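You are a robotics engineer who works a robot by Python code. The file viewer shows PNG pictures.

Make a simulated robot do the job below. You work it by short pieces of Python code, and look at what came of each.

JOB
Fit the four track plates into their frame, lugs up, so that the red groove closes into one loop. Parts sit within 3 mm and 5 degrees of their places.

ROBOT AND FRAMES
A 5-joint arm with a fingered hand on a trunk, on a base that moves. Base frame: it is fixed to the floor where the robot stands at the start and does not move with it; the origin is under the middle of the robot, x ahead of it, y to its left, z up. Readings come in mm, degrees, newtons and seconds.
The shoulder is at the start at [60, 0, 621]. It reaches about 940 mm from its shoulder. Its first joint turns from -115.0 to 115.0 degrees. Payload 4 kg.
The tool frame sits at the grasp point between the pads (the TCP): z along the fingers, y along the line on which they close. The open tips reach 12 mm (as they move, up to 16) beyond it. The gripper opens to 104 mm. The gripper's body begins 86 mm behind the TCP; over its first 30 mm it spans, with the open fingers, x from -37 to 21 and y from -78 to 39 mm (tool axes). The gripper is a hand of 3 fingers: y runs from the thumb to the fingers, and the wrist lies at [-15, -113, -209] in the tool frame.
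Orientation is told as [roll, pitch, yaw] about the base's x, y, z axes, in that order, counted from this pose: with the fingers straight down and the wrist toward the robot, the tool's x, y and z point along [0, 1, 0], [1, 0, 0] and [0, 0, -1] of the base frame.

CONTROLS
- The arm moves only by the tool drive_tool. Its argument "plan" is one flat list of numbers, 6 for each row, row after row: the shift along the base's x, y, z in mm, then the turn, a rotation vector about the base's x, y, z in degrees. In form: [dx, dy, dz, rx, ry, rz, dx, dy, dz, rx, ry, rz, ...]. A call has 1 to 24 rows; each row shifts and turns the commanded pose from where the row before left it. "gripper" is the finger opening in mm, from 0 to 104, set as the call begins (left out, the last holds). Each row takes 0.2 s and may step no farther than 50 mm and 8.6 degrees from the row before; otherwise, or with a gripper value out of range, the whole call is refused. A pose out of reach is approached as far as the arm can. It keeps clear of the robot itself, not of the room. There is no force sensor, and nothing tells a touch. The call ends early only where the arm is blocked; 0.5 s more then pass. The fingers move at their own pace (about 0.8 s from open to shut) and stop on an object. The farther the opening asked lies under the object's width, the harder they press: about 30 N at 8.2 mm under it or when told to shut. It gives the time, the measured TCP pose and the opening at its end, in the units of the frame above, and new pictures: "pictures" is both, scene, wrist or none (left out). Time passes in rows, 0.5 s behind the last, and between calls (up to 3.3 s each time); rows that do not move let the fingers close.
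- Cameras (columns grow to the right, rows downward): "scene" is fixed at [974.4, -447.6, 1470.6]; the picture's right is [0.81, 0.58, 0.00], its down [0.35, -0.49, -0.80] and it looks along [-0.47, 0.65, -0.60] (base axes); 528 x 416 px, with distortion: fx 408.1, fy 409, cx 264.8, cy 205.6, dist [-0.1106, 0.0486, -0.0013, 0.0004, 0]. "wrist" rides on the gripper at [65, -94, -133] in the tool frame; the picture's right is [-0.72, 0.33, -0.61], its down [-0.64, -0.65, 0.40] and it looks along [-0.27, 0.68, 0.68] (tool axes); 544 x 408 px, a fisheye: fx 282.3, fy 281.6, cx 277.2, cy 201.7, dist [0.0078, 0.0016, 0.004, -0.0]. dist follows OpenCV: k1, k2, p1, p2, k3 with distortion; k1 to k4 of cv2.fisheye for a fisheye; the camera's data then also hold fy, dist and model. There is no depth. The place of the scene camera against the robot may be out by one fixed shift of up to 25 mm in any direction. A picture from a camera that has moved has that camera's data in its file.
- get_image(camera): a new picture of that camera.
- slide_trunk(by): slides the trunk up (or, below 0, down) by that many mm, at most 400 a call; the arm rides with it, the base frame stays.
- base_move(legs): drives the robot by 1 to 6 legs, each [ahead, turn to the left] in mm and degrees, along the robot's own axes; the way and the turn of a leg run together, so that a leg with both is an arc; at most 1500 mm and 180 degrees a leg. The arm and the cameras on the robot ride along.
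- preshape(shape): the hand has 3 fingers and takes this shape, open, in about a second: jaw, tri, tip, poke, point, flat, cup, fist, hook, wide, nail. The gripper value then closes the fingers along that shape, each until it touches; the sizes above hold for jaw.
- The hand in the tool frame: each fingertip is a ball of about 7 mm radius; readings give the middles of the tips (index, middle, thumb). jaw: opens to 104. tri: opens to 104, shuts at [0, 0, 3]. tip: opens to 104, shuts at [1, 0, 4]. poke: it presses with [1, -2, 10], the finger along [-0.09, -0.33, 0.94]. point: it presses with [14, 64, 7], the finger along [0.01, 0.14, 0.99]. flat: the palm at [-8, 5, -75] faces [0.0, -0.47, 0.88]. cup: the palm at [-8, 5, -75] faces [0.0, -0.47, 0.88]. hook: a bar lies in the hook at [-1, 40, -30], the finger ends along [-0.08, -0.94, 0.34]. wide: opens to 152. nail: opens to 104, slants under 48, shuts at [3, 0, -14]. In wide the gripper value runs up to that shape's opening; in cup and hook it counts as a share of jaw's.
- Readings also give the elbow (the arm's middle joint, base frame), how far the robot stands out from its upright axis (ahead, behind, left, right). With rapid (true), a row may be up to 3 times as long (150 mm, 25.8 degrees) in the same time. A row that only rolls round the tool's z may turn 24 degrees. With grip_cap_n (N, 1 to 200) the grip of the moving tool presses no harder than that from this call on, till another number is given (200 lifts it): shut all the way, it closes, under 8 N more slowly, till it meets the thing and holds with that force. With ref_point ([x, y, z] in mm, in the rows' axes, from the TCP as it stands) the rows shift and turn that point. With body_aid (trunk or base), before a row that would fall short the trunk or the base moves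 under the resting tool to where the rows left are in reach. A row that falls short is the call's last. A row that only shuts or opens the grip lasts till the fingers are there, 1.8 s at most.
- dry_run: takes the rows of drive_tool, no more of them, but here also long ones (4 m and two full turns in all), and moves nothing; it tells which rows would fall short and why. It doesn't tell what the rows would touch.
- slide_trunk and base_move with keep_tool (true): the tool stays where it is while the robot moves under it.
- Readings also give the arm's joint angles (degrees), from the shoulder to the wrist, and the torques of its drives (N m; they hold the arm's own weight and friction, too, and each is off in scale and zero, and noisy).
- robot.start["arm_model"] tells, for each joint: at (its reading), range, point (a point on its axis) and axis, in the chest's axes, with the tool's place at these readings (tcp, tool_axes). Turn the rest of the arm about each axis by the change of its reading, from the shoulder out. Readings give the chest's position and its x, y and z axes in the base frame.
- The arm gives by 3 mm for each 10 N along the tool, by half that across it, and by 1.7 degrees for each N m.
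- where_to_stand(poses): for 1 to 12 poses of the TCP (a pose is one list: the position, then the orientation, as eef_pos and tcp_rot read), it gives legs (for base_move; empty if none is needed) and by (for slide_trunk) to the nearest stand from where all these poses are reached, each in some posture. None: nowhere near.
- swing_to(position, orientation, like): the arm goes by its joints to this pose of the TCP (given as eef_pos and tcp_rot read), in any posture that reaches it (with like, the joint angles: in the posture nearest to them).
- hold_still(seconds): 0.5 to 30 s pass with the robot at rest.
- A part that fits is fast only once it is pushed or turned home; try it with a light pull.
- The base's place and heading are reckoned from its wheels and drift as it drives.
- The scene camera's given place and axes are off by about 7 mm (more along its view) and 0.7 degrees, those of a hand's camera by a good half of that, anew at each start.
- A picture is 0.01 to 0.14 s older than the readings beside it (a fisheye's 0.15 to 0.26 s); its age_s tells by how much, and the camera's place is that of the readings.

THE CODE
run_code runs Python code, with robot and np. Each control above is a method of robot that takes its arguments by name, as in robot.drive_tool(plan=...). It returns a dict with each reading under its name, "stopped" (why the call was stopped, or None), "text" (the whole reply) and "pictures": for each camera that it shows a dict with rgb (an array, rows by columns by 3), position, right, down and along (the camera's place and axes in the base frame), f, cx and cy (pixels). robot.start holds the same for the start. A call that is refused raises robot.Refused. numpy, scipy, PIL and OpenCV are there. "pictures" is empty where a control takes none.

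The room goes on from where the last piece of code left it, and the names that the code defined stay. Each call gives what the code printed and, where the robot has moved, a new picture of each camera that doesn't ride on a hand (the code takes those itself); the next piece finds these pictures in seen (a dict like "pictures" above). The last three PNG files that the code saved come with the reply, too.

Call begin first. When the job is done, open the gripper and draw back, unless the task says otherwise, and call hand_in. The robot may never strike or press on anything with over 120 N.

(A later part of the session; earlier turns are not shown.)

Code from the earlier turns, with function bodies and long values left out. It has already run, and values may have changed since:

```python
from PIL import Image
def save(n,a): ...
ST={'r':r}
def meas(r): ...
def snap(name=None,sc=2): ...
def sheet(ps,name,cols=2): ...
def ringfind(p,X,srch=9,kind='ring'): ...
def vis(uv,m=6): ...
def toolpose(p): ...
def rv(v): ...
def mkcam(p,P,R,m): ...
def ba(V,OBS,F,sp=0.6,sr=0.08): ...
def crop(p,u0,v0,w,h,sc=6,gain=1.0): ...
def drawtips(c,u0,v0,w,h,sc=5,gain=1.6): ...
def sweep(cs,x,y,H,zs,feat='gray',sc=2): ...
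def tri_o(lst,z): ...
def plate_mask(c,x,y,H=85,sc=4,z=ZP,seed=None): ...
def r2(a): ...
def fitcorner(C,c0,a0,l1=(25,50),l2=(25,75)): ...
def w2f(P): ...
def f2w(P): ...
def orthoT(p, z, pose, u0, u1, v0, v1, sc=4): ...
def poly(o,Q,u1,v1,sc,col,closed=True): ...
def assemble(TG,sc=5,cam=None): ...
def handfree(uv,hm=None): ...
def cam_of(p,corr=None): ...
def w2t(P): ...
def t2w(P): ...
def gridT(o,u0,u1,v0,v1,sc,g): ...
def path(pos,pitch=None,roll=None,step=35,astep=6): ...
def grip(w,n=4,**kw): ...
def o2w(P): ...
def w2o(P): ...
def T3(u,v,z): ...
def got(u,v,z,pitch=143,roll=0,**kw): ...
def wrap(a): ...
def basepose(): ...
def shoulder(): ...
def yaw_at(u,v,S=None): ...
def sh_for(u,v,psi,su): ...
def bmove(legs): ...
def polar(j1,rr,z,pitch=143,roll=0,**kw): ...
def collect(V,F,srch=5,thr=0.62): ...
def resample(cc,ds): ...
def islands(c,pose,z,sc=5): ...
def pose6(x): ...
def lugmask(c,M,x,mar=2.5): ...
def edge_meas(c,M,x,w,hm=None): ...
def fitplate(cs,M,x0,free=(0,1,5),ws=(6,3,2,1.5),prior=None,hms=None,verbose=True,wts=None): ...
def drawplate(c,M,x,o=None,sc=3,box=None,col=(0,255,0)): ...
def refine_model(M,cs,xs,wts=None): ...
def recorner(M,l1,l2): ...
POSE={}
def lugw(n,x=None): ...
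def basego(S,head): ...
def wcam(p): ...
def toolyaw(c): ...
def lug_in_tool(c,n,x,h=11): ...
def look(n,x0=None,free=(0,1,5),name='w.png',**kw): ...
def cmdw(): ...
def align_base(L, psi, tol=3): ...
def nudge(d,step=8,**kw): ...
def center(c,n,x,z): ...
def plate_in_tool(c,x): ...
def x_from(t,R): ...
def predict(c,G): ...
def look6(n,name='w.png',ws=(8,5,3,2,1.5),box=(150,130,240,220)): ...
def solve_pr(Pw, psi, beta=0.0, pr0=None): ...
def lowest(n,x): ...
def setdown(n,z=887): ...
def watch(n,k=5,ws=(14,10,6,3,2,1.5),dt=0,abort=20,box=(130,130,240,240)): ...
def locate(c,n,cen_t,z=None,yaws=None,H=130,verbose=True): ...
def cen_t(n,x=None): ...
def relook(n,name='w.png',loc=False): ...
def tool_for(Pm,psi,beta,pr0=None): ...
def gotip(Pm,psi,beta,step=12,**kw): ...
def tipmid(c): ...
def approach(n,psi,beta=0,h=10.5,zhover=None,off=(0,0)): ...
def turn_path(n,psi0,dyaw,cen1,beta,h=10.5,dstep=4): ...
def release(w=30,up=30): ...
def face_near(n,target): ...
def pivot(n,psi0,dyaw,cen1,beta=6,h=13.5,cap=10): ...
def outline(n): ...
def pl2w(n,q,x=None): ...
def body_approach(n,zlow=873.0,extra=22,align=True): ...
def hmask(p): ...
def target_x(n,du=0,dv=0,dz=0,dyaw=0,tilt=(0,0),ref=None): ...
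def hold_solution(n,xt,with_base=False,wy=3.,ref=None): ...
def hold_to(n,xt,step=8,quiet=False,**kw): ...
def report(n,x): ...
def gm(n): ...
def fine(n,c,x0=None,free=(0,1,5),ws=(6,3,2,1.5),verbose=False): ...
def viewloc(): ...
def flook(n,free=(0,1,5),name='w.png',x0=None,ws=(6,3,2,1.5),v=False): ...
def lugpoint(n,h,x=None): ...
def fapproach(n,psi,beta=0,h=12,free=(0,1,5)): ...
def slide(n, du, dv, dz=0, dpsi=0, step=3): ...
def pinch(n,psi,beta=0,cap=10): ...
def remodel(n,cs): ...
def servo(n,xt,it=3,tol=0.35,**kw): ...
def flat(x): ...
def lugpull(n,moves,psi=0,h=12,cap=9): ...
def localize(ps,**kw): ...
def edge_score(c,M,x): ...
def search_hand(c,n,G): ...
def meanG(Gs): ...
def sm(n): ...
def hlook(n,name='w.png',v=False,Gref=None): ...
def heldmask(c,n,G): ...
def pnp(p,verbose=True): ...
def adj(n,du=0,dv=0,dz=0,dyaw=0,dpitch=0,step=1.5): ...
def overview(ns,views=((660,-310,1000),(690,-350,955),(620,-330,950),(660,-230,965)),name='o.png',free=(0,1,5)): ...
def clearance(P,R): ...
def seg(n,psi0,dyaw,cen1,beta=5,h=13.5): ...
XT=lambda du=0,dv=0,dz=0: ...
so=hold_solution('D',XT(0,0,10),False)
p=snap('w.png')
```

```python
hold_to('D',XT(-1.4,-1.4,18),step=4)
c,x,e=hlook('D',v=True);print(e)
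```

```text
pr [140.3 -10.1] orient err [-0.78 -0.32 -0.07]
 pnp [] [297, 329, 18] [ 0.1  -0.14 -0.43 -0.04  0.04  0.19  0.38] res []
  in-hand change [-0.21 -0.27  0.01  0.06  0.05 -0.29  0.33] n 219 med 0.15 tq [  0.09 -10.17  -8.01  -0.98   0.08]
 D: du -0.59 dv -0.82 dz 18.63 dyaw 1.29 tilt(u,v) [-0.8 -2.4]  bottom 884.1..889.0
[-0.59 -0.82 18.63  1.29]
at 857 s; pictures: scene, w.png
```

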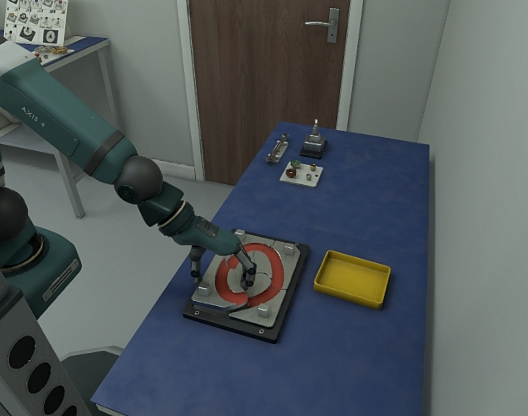

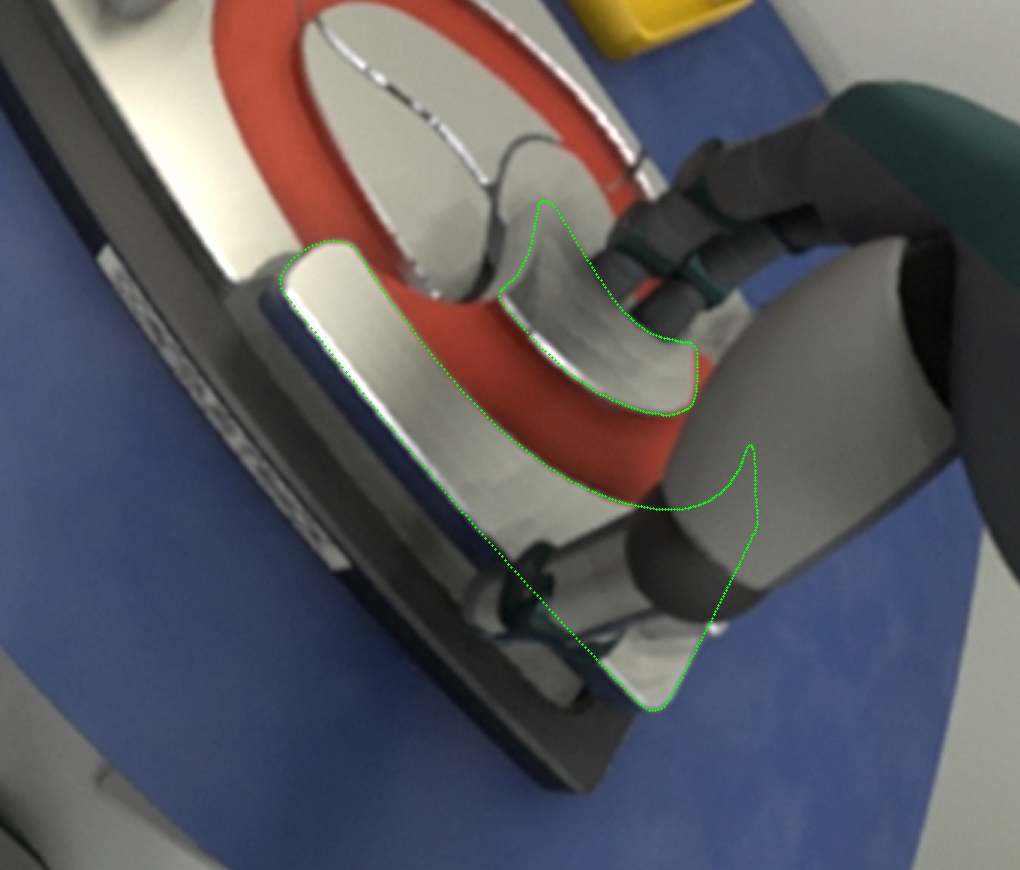

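```python
E=[]
for k in range(3):
    c,x,e=hlook('D',None);E.append(e)
print(np.mean(E,0))
r=ST['r'];P,R=meas(r)
for t in r['fingertips']:
    q=o2w(P+R@np.array(t));print(w2t(q[:2]) ,q[2]-7)
```

```text
in-hand change [-0.15 -0.22 -0.02  0.06 -0.01 -0.22  0.32] n 220 med 0.13 tq [ -0.04 -10.04  -7.93  -0.95   0.07]
 D: du -0.62 dv -0.80 dz 18.79 dyaw 1.20 tilt(u,v) [-0.9 -2.4]  bottom 884.2..889.2
  in-hand change [ 0.17 -0.06  0.02  0.04  0.21  0.82  0.33] n 220 med 0.13 tq [  0.11 -10.    -7.96  -0.98   0.06]
 D: du -0.65 dv -0.42 dz 18.64 dyaw 0.16 tilt(u,v) [-0.7 -2.5]  bottom 884.3..889.0
  in-hand change [ 0.21 -0.04  0.03  0.03  0.26  0.83  0.32] n 221 med 0.09 tq [  0.08 -10.09  -7.97  -0.98   0.06]
 D: du -0.64 dv -0.38 dz 18.64 dyaw 0.16 tilt(u,v) [-0.6 -2.5]  bottom 884.4..888.9
[-0.64 -0.53 18.69  0.5 ]
[ 607.61 -249.37] 889.9976248466738
[ 614.07 -265.58] 893.2813112254871
[ 528.88 -275.06] 888.998438273513
at 858 s; pictures: scene
```

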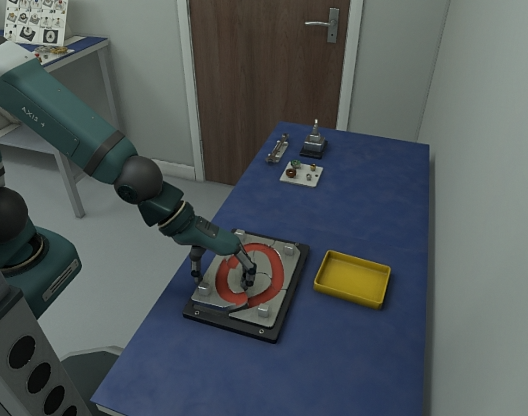

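```python
c,x,e=adj('D',0.9,0.8,-4,-0.2)
c,x,e=hlook('D',None)
```

```text
in-hand change [ 0.22 -0.04  0.02  0.03  0.24  0.86  0.33] n 220 med 0.13 tq [  0.03 -10.19  -7.79  -0.95   0.06]
 D: du 1.16 dv 0.52 dz 14.49 dyaw 0.21 tilt(u,v) [-0.6 -2.5]  bottom 880.3..884.8
  in-hand change [ 0.22 -0.03  0.02  0.02  0.32  0.82  0.34] n 219 med 0.13 tq [  0.02 -10.17  -7.85  -0.98   0.05]
 D: du 1.13 dv 0.53 dz 14.42 dyaw 0.25 tilt(u,v) [-0.5 -2.5]  bottom 880.3..884.7
at 860 s; pictures: scene, w.png
```

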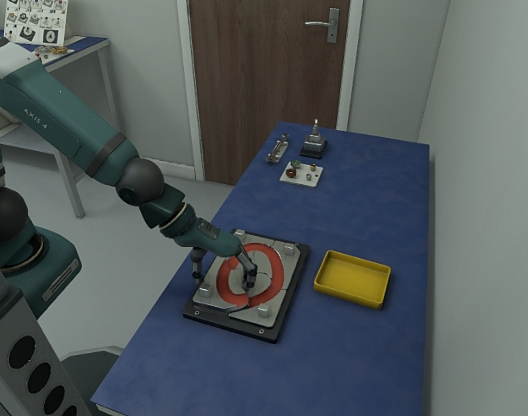

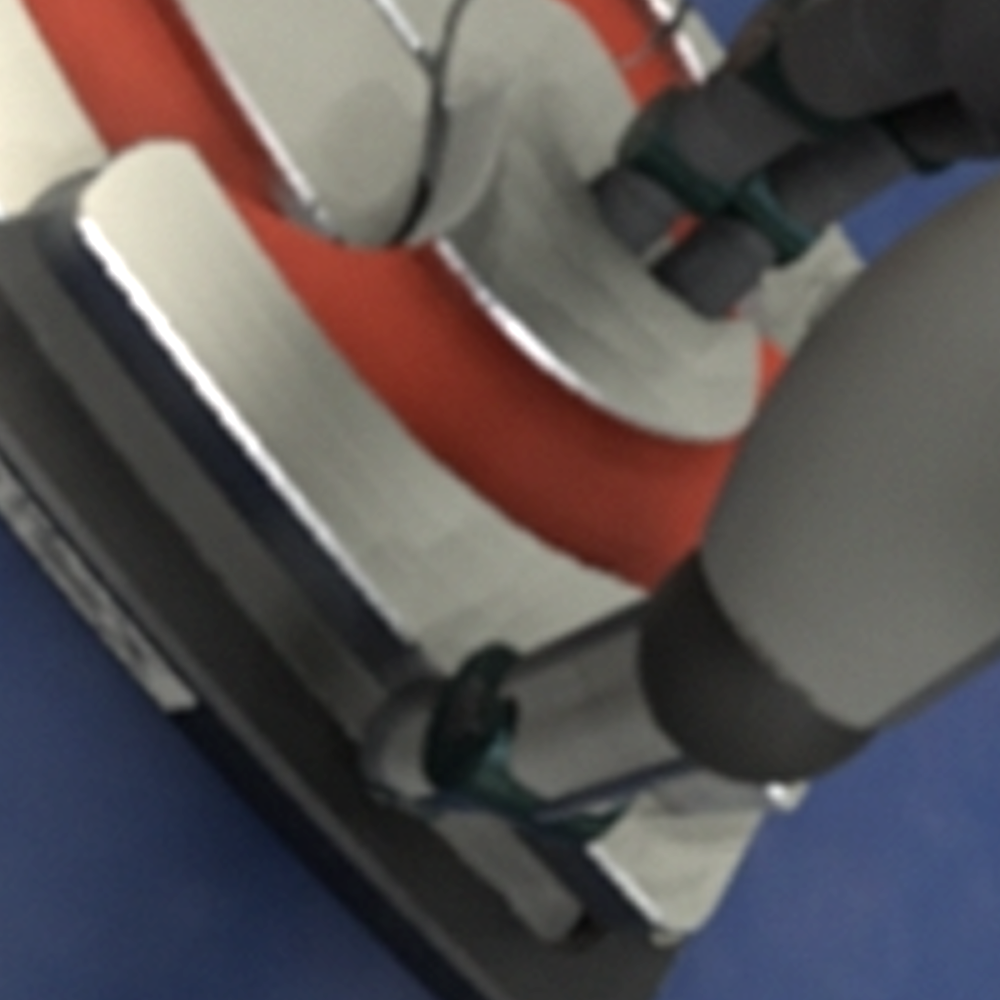

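```python
c,x,e=adj('D',-0.7,-0.2,-3,0)
c,x,e=hlook('D',None)
```

```text
in-hand change [ 0.11 -0.13  0.06  0.03  0.3   0.76  0.33] n 222 med 0.07 tq [  0.07 -10.18  -7.89  -0.98   0.06]
 D: du 0.28 dv 0.41 dz 11.65 dyaw 0.34 tilt(u,v) [-0.5 -2.4]  bottom 877.5..881.9
  in-hand change [ 0.13 -0.12  0.07  0.05  0.26  0.78  0.32] n 222 med 0.08 tq [  0.09 -10.23  -7.76  -0.98   0.05]
 D: du 0.35 dv 0.44 dz 11.68 dyaw 0.32 tilt(u,v) [-0.5 -2.5]  bottom 877.5..881.9
at 862 s; pictures: scene, w.png
```

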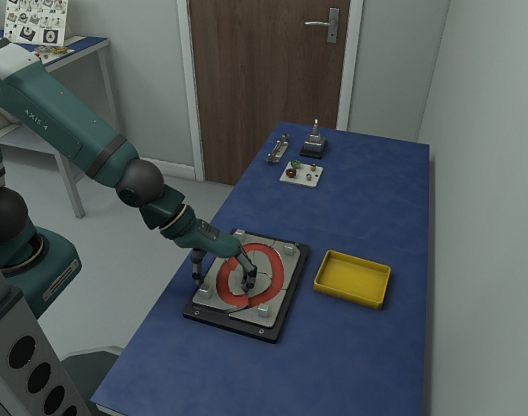

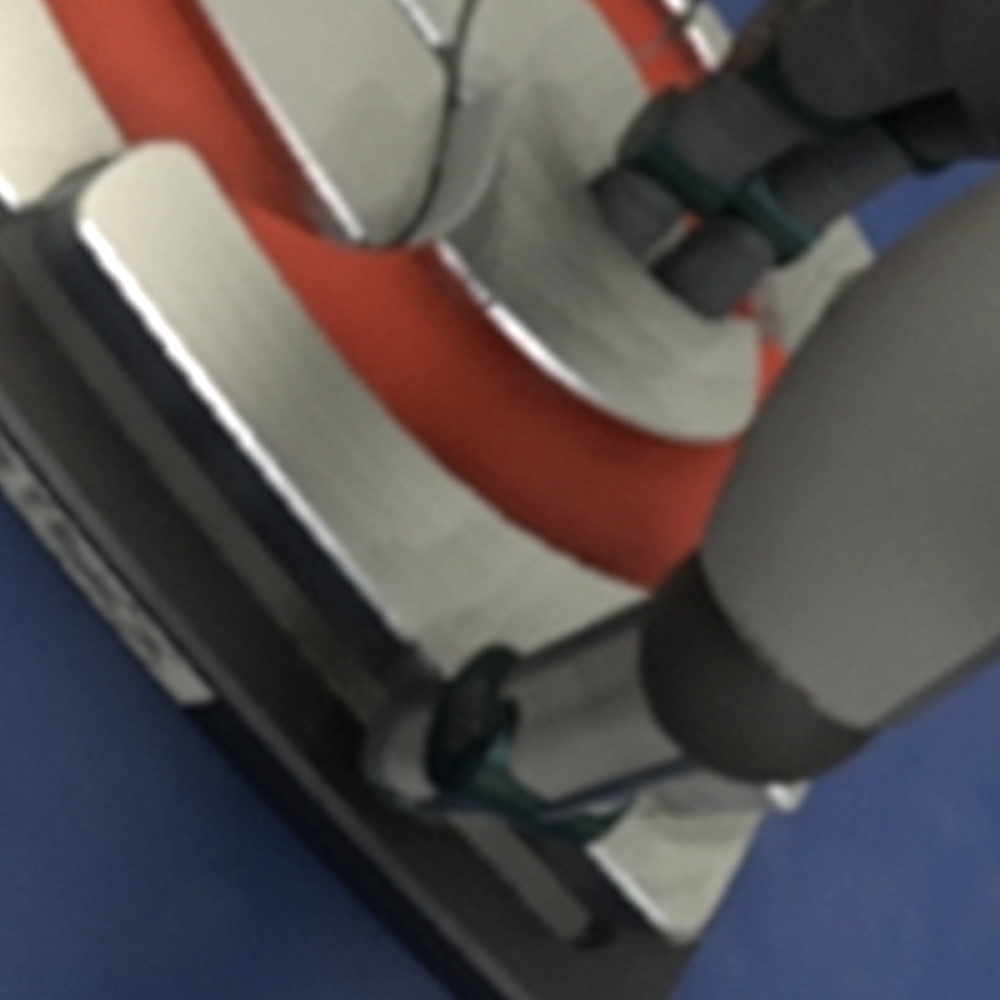

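```python
c,x,e=adj('D',0,0,-2.5,0)
c,x,e=hlook('D',None)
```

```text
in-hand change [-0.24  0.04  0.    0.08  0.3   0.09  0.3 ] n 219 med 0.10 tq [-0.45 -8.35 -5.12 -0.13  0.01]
 D: du 0.24 dv 0.20 dz 10.34 dyaw 0.86 tilt(u,v) [-0.4 -2.7]  bottom 876.2..880.7
  in-hand change [-0.25  0.11  0.02  0.09  0.33  0.11  0.31] n 218 med 0.11 tq [-0.57 -7.95 -5.23 -0.06 -0.01]
 D: du 0.20 dv 0.24 dz 10.31 dyaw 0.83 tilt(u,v) [-0.4 -2.7]  bottom 876.2..880.6
at 864 s; pictures: scene, w.png
```

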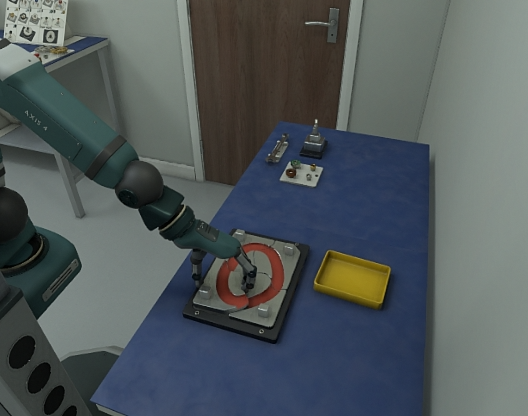

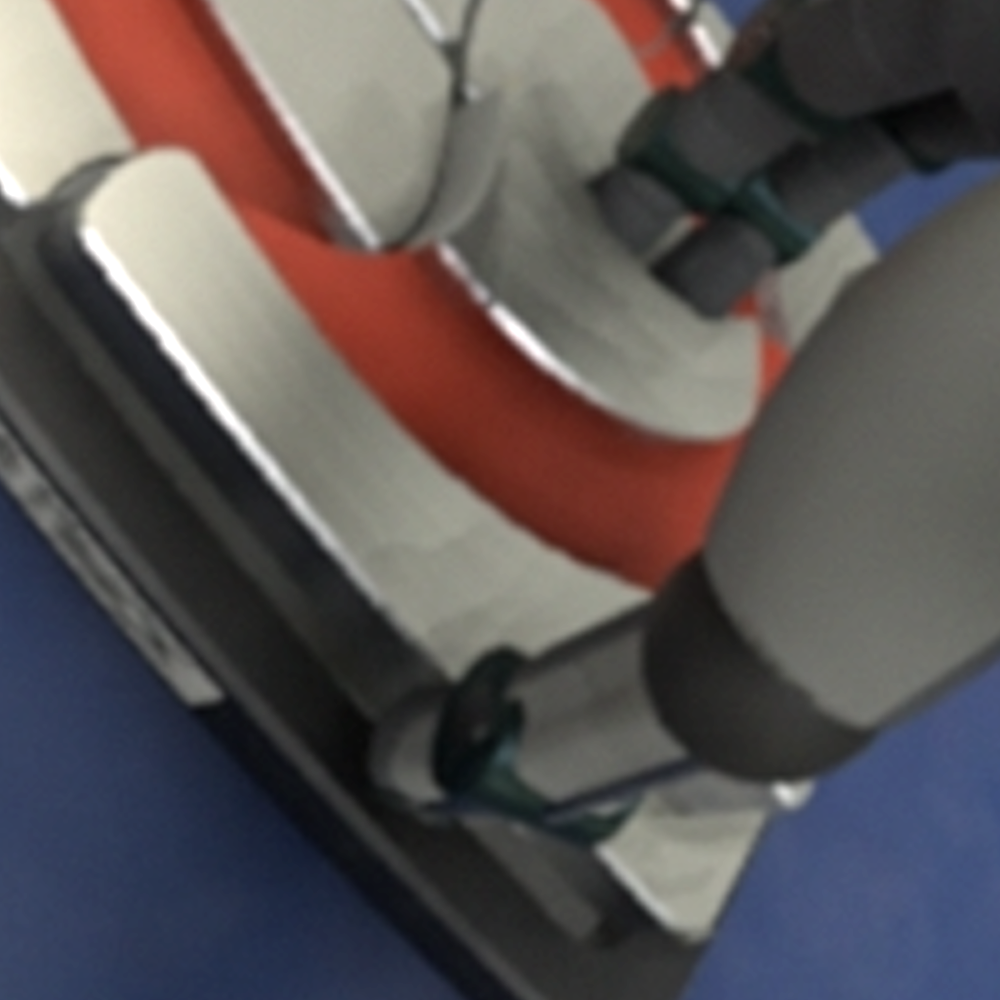

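```python
grip(86,5)
p=snap();save('w.png',crop(pnp(p,False),130,130,240,240,4,1.3))
print(ST['r']['grip_width'],ST['r']['joint torques'])
```

```text
87.4 [0.06, -9.07, 0.02, -6.7, 0.01, -0.66, 0.06]
at 866 s; pictures: scene, w.png
```

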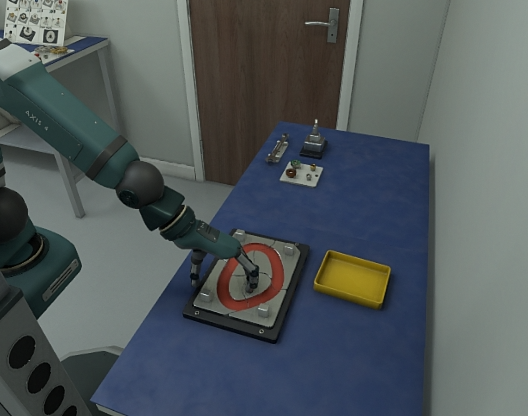

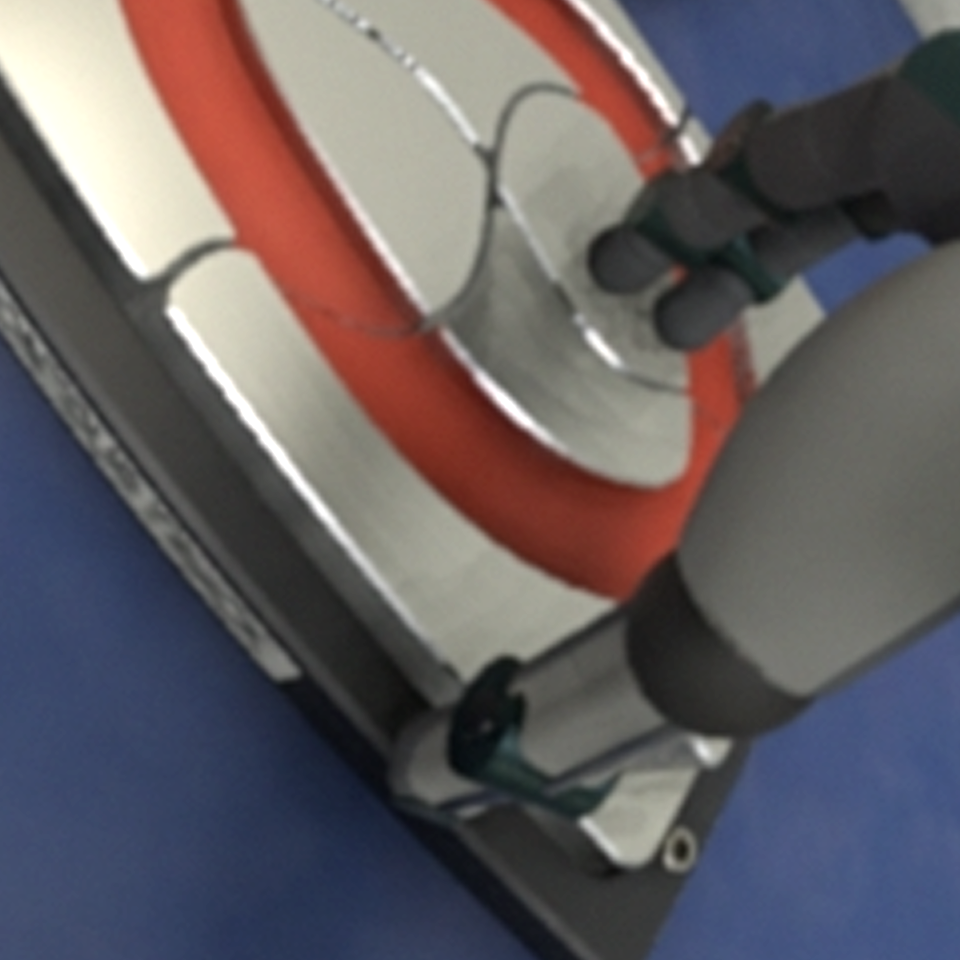

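```python
ST['held']=None
nudge([0,0,12],step=4);nudge([0,0,40])
ST['r']=robot.preshape(shape='tip');grip(30,4)
POSE['D']=target_x('D')
cs=overview('CABD')
print('all six free')
for n in 'CABD':
    x=fitplate(cs,sm(n),POSE[n],free=tuple(range(6)),ws=(3,2,1.5),prior=[9,9,9,5,5,9]);report(n,x)
```

```text
t 866.9 pos [626.0, -63.2, 903.1] rot [-6.3, -2.1, 31.3] w 87.4 q [ 85.9   1.9 128.4  10.1  -9.9] tq [-0.24 -9.26 -7.09 -0.62  0.09] stop None
t 868.1 pos [626.5, -62.9, 943.2] rot [-6.3, -2.1, 31.3] w 87.4 q [ 85.9  -2.  125.3  17.  -10. ] tq [-0.04 -7.87 -7.58 -0.67  0.06] stop None
fit [543.47  51.4  879.7    0.     0.   -72.68] n [213, 4, 206, 348] bias [ 0.02  0.14  0.03 -0.05] medres 0.13
 C: du 0.17 dv -0.17 dz 0.00 dyaw 0.16 tilt(u,v) [0. 0.]  bottom 868.0..868.0
fit [ 686.73   96.01  879.7     0.      0.   -162.6 ] n [335, 233, 335, 328] bias [0.12 0.1  0.3  0.13] medres 0.10
 A: du 0.30 dv -0.08 dz 0.00 dyaw 0.24 tilt(u,v) [0. 0.]  bottom 868.0..868.0
fit [ 749.51 -104.43  879.7     0.      0.    107.37] n [274, 280, 256, 193] bias [-0.02 -0.19 -0.01  0.1 ] medres 0.12
 B: du 0.74 dv 0.50 dz 0.00 dyaw 0.21 tilt(u,v) [0. 0.]  bottom 868.0..868.0
fit [ 606.09 -149.02  879.7     0.      0.     17.16] n [386, 208, 380, 258] bias [-0.09 -0.62 -0.09  0.05] medres 0.18
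 D: du 0.73 dv 0.34 dz 0.00 dyaw -0.00 tilt(u,v) [0. 0.]  bottom 868.0..868.0
all six free
fit [543.53  51.4  879.     0.13  -0.84 -72.73] n [215, 4, 207, 348] bias [ 0.01  0.06  0.03 -0.01] medres 0.11
 C: du 0.17 dv -0.23 dz -0.04 dyaw 0.11 tilt(u,v) [-0.1 -0.8]  bottom 867.3..868.6
fit [ 686.72   96.19  879.89    0.37   -0.34 -162.54] n [334, 233, 335, 329] bias [0.12 0.08 0.31 0.12] medres 0.11
 A: du 0.41 dv 0.06 dz -0.33 dyaw 0.30 tilt(u,v) [ 0.3 -0.4]  bottom 867.2..868.1
fit [ 749.2  -104.51  880.86   -0.4    -0.68  107.19] n [275, 280, 255, 195] bias [-0.07 -0.27 -0.09  0.06] medres 0.11
 B: du 0.57 dv 0.62 dz 0.30 dyaw 0.03 tilt(u,v) [-0.6 -0.5]  bottom 867.4..869.1
fit [ 605.71 -148.68  881.56   -1.31    0.44   16.98] n [386, 209, 382, 258] bias [-0.14 -0.6  -0.15  0.06] medres 0.15
 D: du 0.61 dv 0.66 dz 0.40 dyaw -0.18 tilt(u,v) [-1.1  0.8]  bottom 866.9..869.8
at 878 s; pictures: scene, o.png
```

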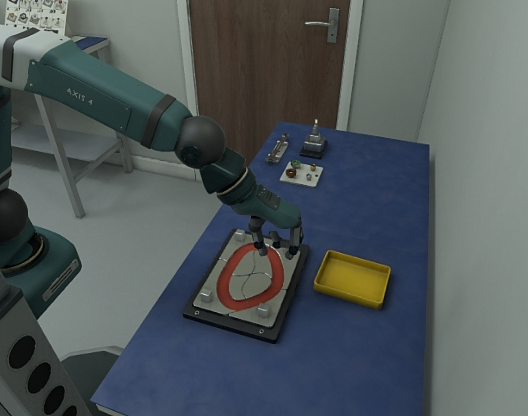

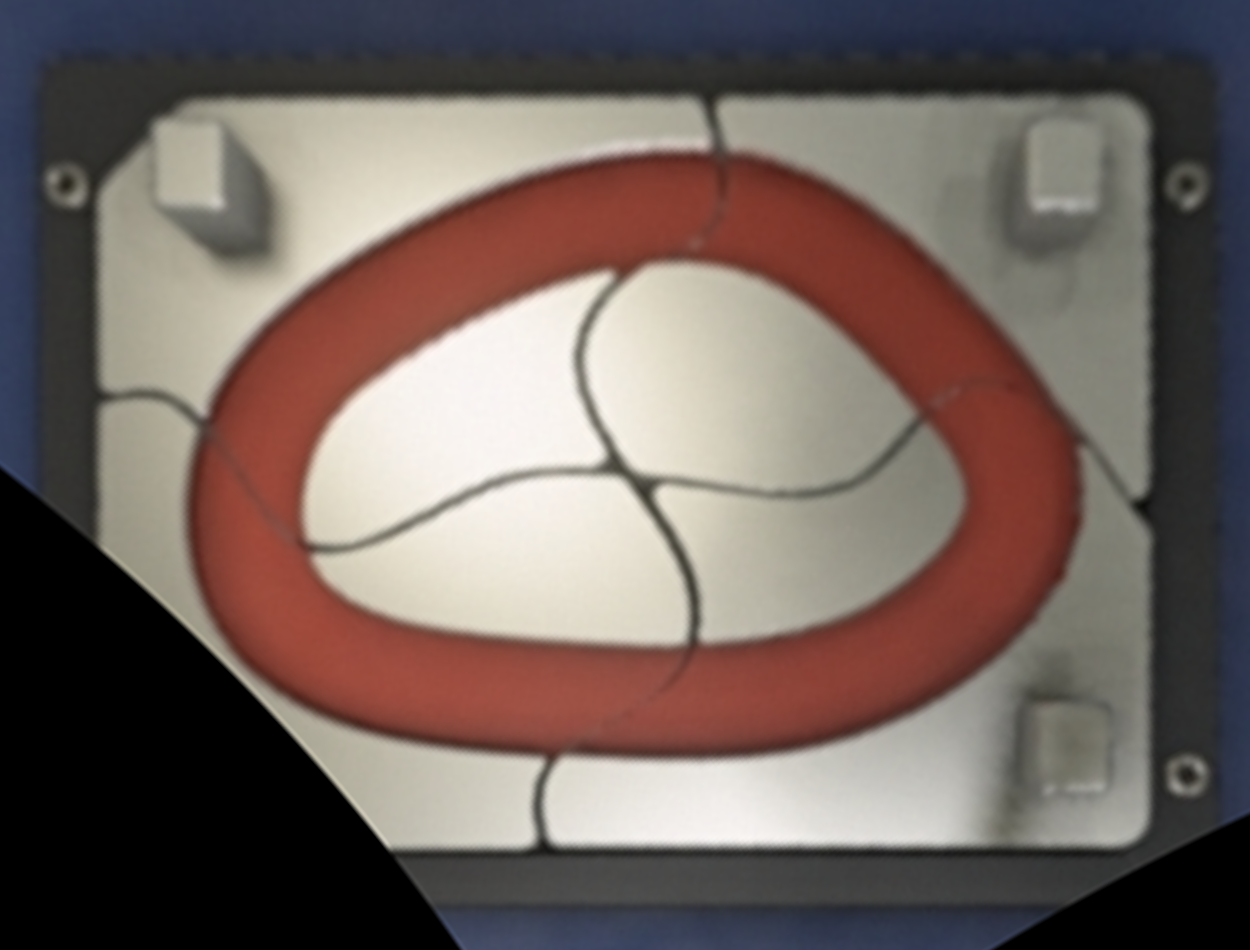

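```python
ST['pr']=(143,0)
got(630,-300,975,quiet=True)
got(600,-370,950,quiet=True);p1=snap('a.png')
got(680,-400,925,quiet=True);p2=snap('b.png')
c2=[pnp(p1,False),pnp(p2,False)]
for n in 'CABD':
    x=fitplate(cs+c2,sm(n),POSE[n],free=tuple(range(6)),ws=(3,2,1.5),prior=[9,9,9,5,5,9]);report(n,x)
```

```text
fit [543.52  51.38 879.05   0.27  -0.77 -72.73] n [215, 4, 207, 348, 81, 0] bias [ 0.01  0.08  0.01 -0.01  0.04  0.  ] medres 0.11
 C: du 0.16 dv -0.24 dz -0.13 dyaw 0.11 tilt(u,v) [ 0.  -0.8]  bottom 867.3..868.6
fit [ 686.68   96.15  879.88    0.27   -0.25 -162.54] n [334, 233, 335, 329, 335, 93] bias [ 0.11  0.09  0.3   0.12  0.35 -0.07] medres 0.10
 A: du 0.35 dv 0.04 dz -0.20 dyaw 0.30 tilt(u,v) [ 0.2 -0.3]  bottom 867.4..868.1
fit [ 749.19 -104.63  880.79   -0.18   -0.81  107.22] n [277, 280, 256, 195, 256, 256] bias [-0.08 -0.28 -0.11  0.07 -0.11 -0.43] medres 0.12
 B: du 0.51 dv 0.50 dz 0.26 dyaw 0.06 tilt(u,v) [-0.4 -0.7]  bottom 867.4..869.1
fit [ 605.81 -148.86  880.83   -0.95    0.28   17.02] n [386, 210, 382, 258, 381, 154] bias [-0.12 -0.6  -0.12  0.07 -0.17 -0.61] medres 0.17
 D: du 0.62 dv 0.49 dz 0.08 dyaw -0.14 tilt(u,v) [-0.8  0.5]  bottom 867.0..869.1
at 882 s; pictures: scene, a.png, b.png
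```

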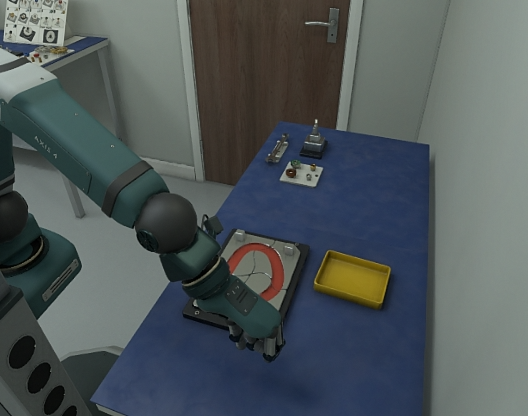

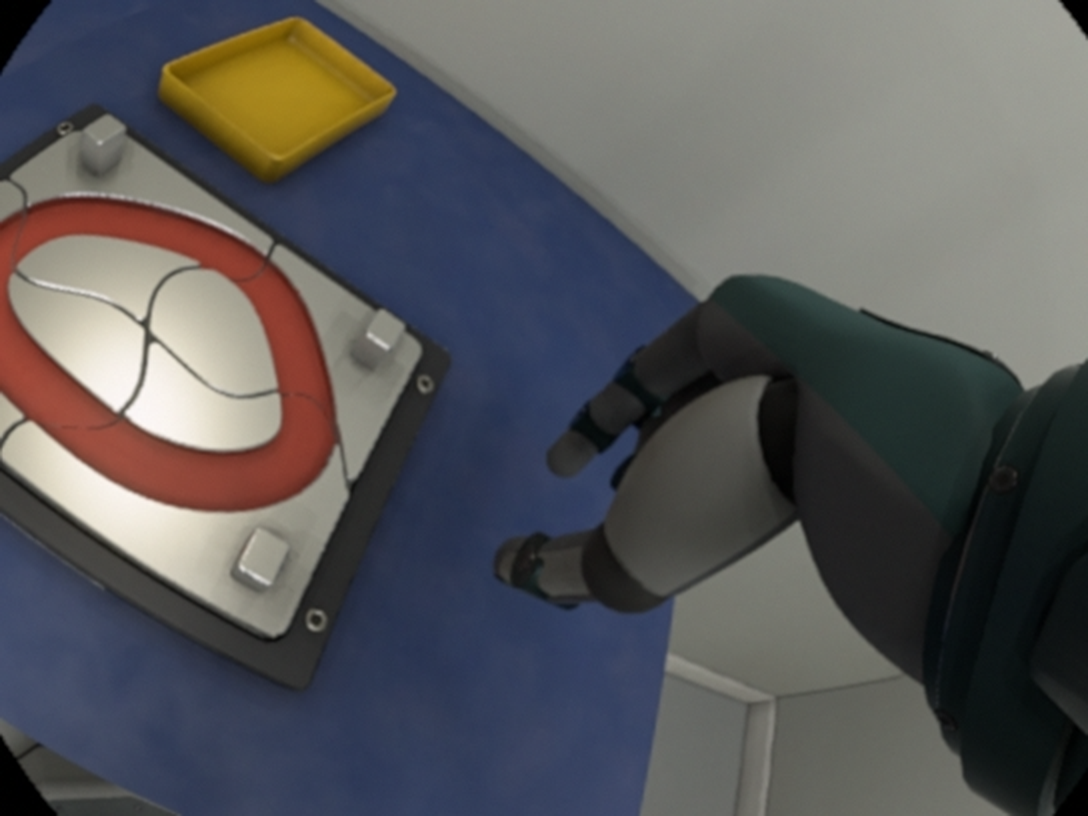

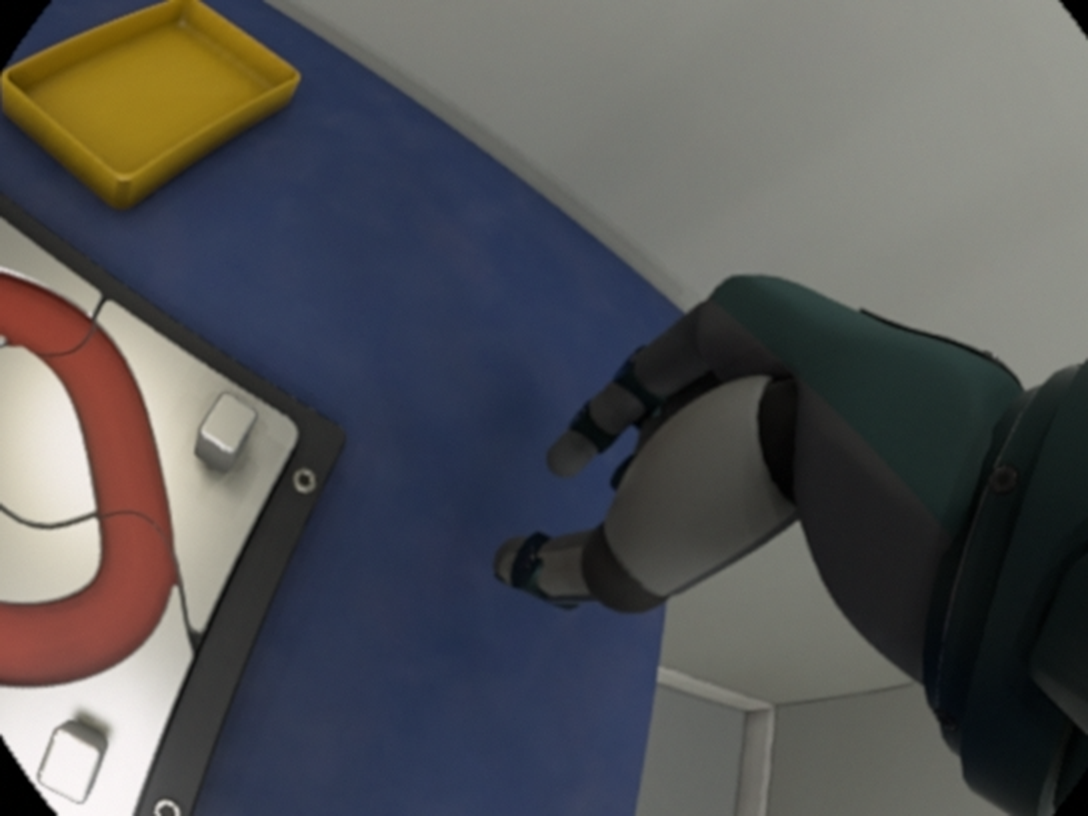

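```python
got(640,-400,1040,quiet=True)
ST['r']=robot.preshape(shape='jaw');grip(104,4)
polar(45,450,1060)
r=robot.hold_still(seconds=2);ST['r']=r
print(r['eef_pos'],r['grip_width'],r['stopped'])
a=robot.start['pictures']['scene']['rgb'];b=robot.get_image(camera='scene')['pictures']['scene']['rgb']
box=(70,100,450,416)
im=Image.new('RGB',(380*4,316*2))
for i,k in enumerate((a,b)): im.paste(Image.fromarray(k).crop(box).resize((760,632),Image.LANCZOS),(760*i,0))
im.save('cmp.png')
Image.fromarray(b).crop((170,215,330,355)).resize((960,840),Image.LANCZOS).save('fin.png')
```

```text
t 889.2 pos [388.4, 160.1, 1059.5] rot [-0.1, -0.1, 64.2] w 96.8 q [ 45.   -8.7 111.6  40.1  -0.1] tq [-0.25 -6.88 -8.06 -0.68  0.08] stop None
[388.5, 160.1, 1059.5] 96.8 None
at 891 s; pictures: scene, cmp.png, fin.png
```

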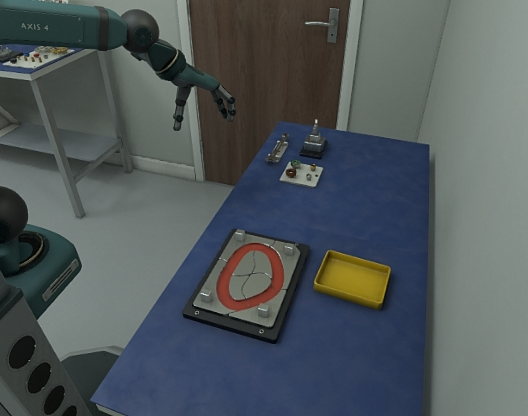

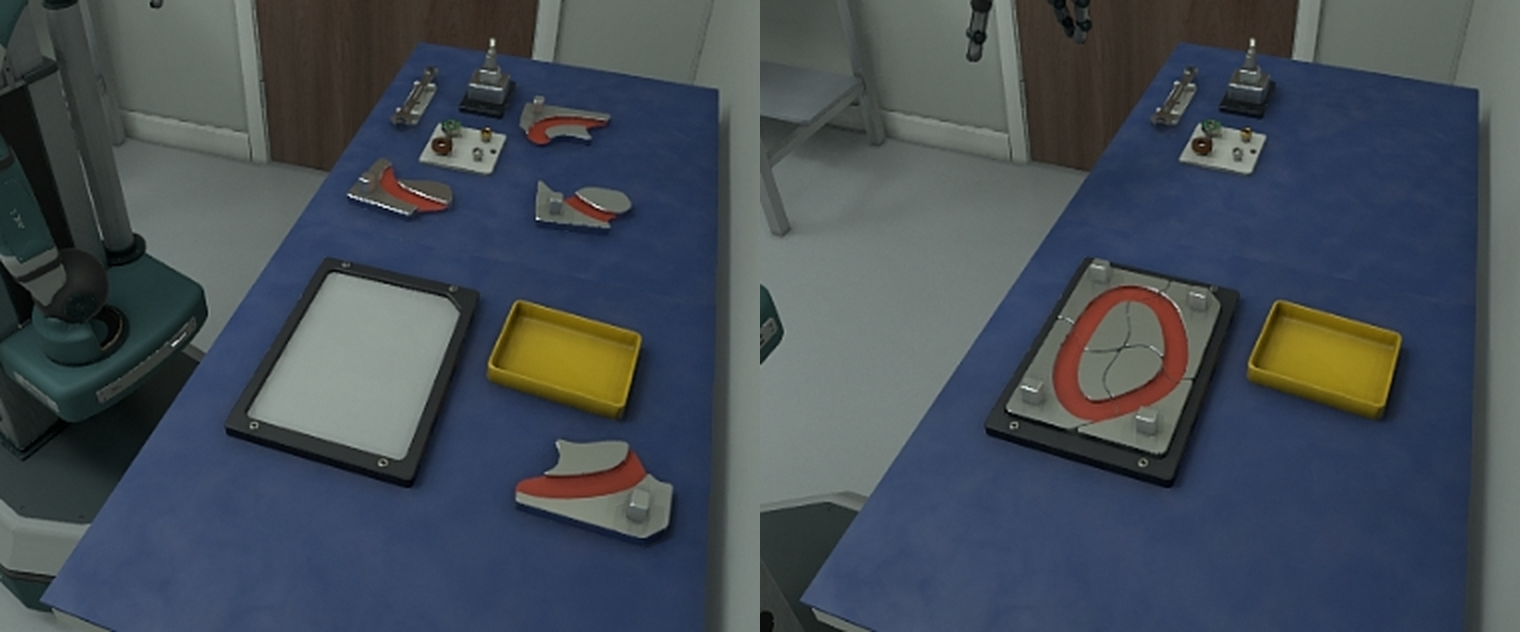

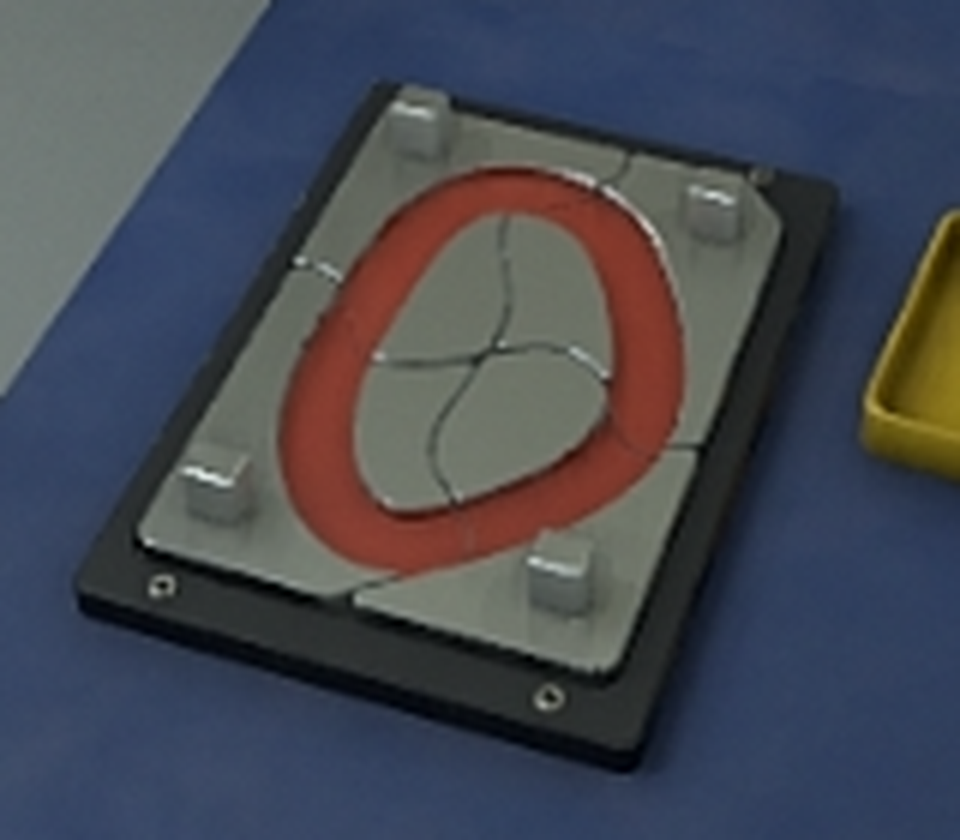

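Request:
hand_in()

```text
Handed in.
```

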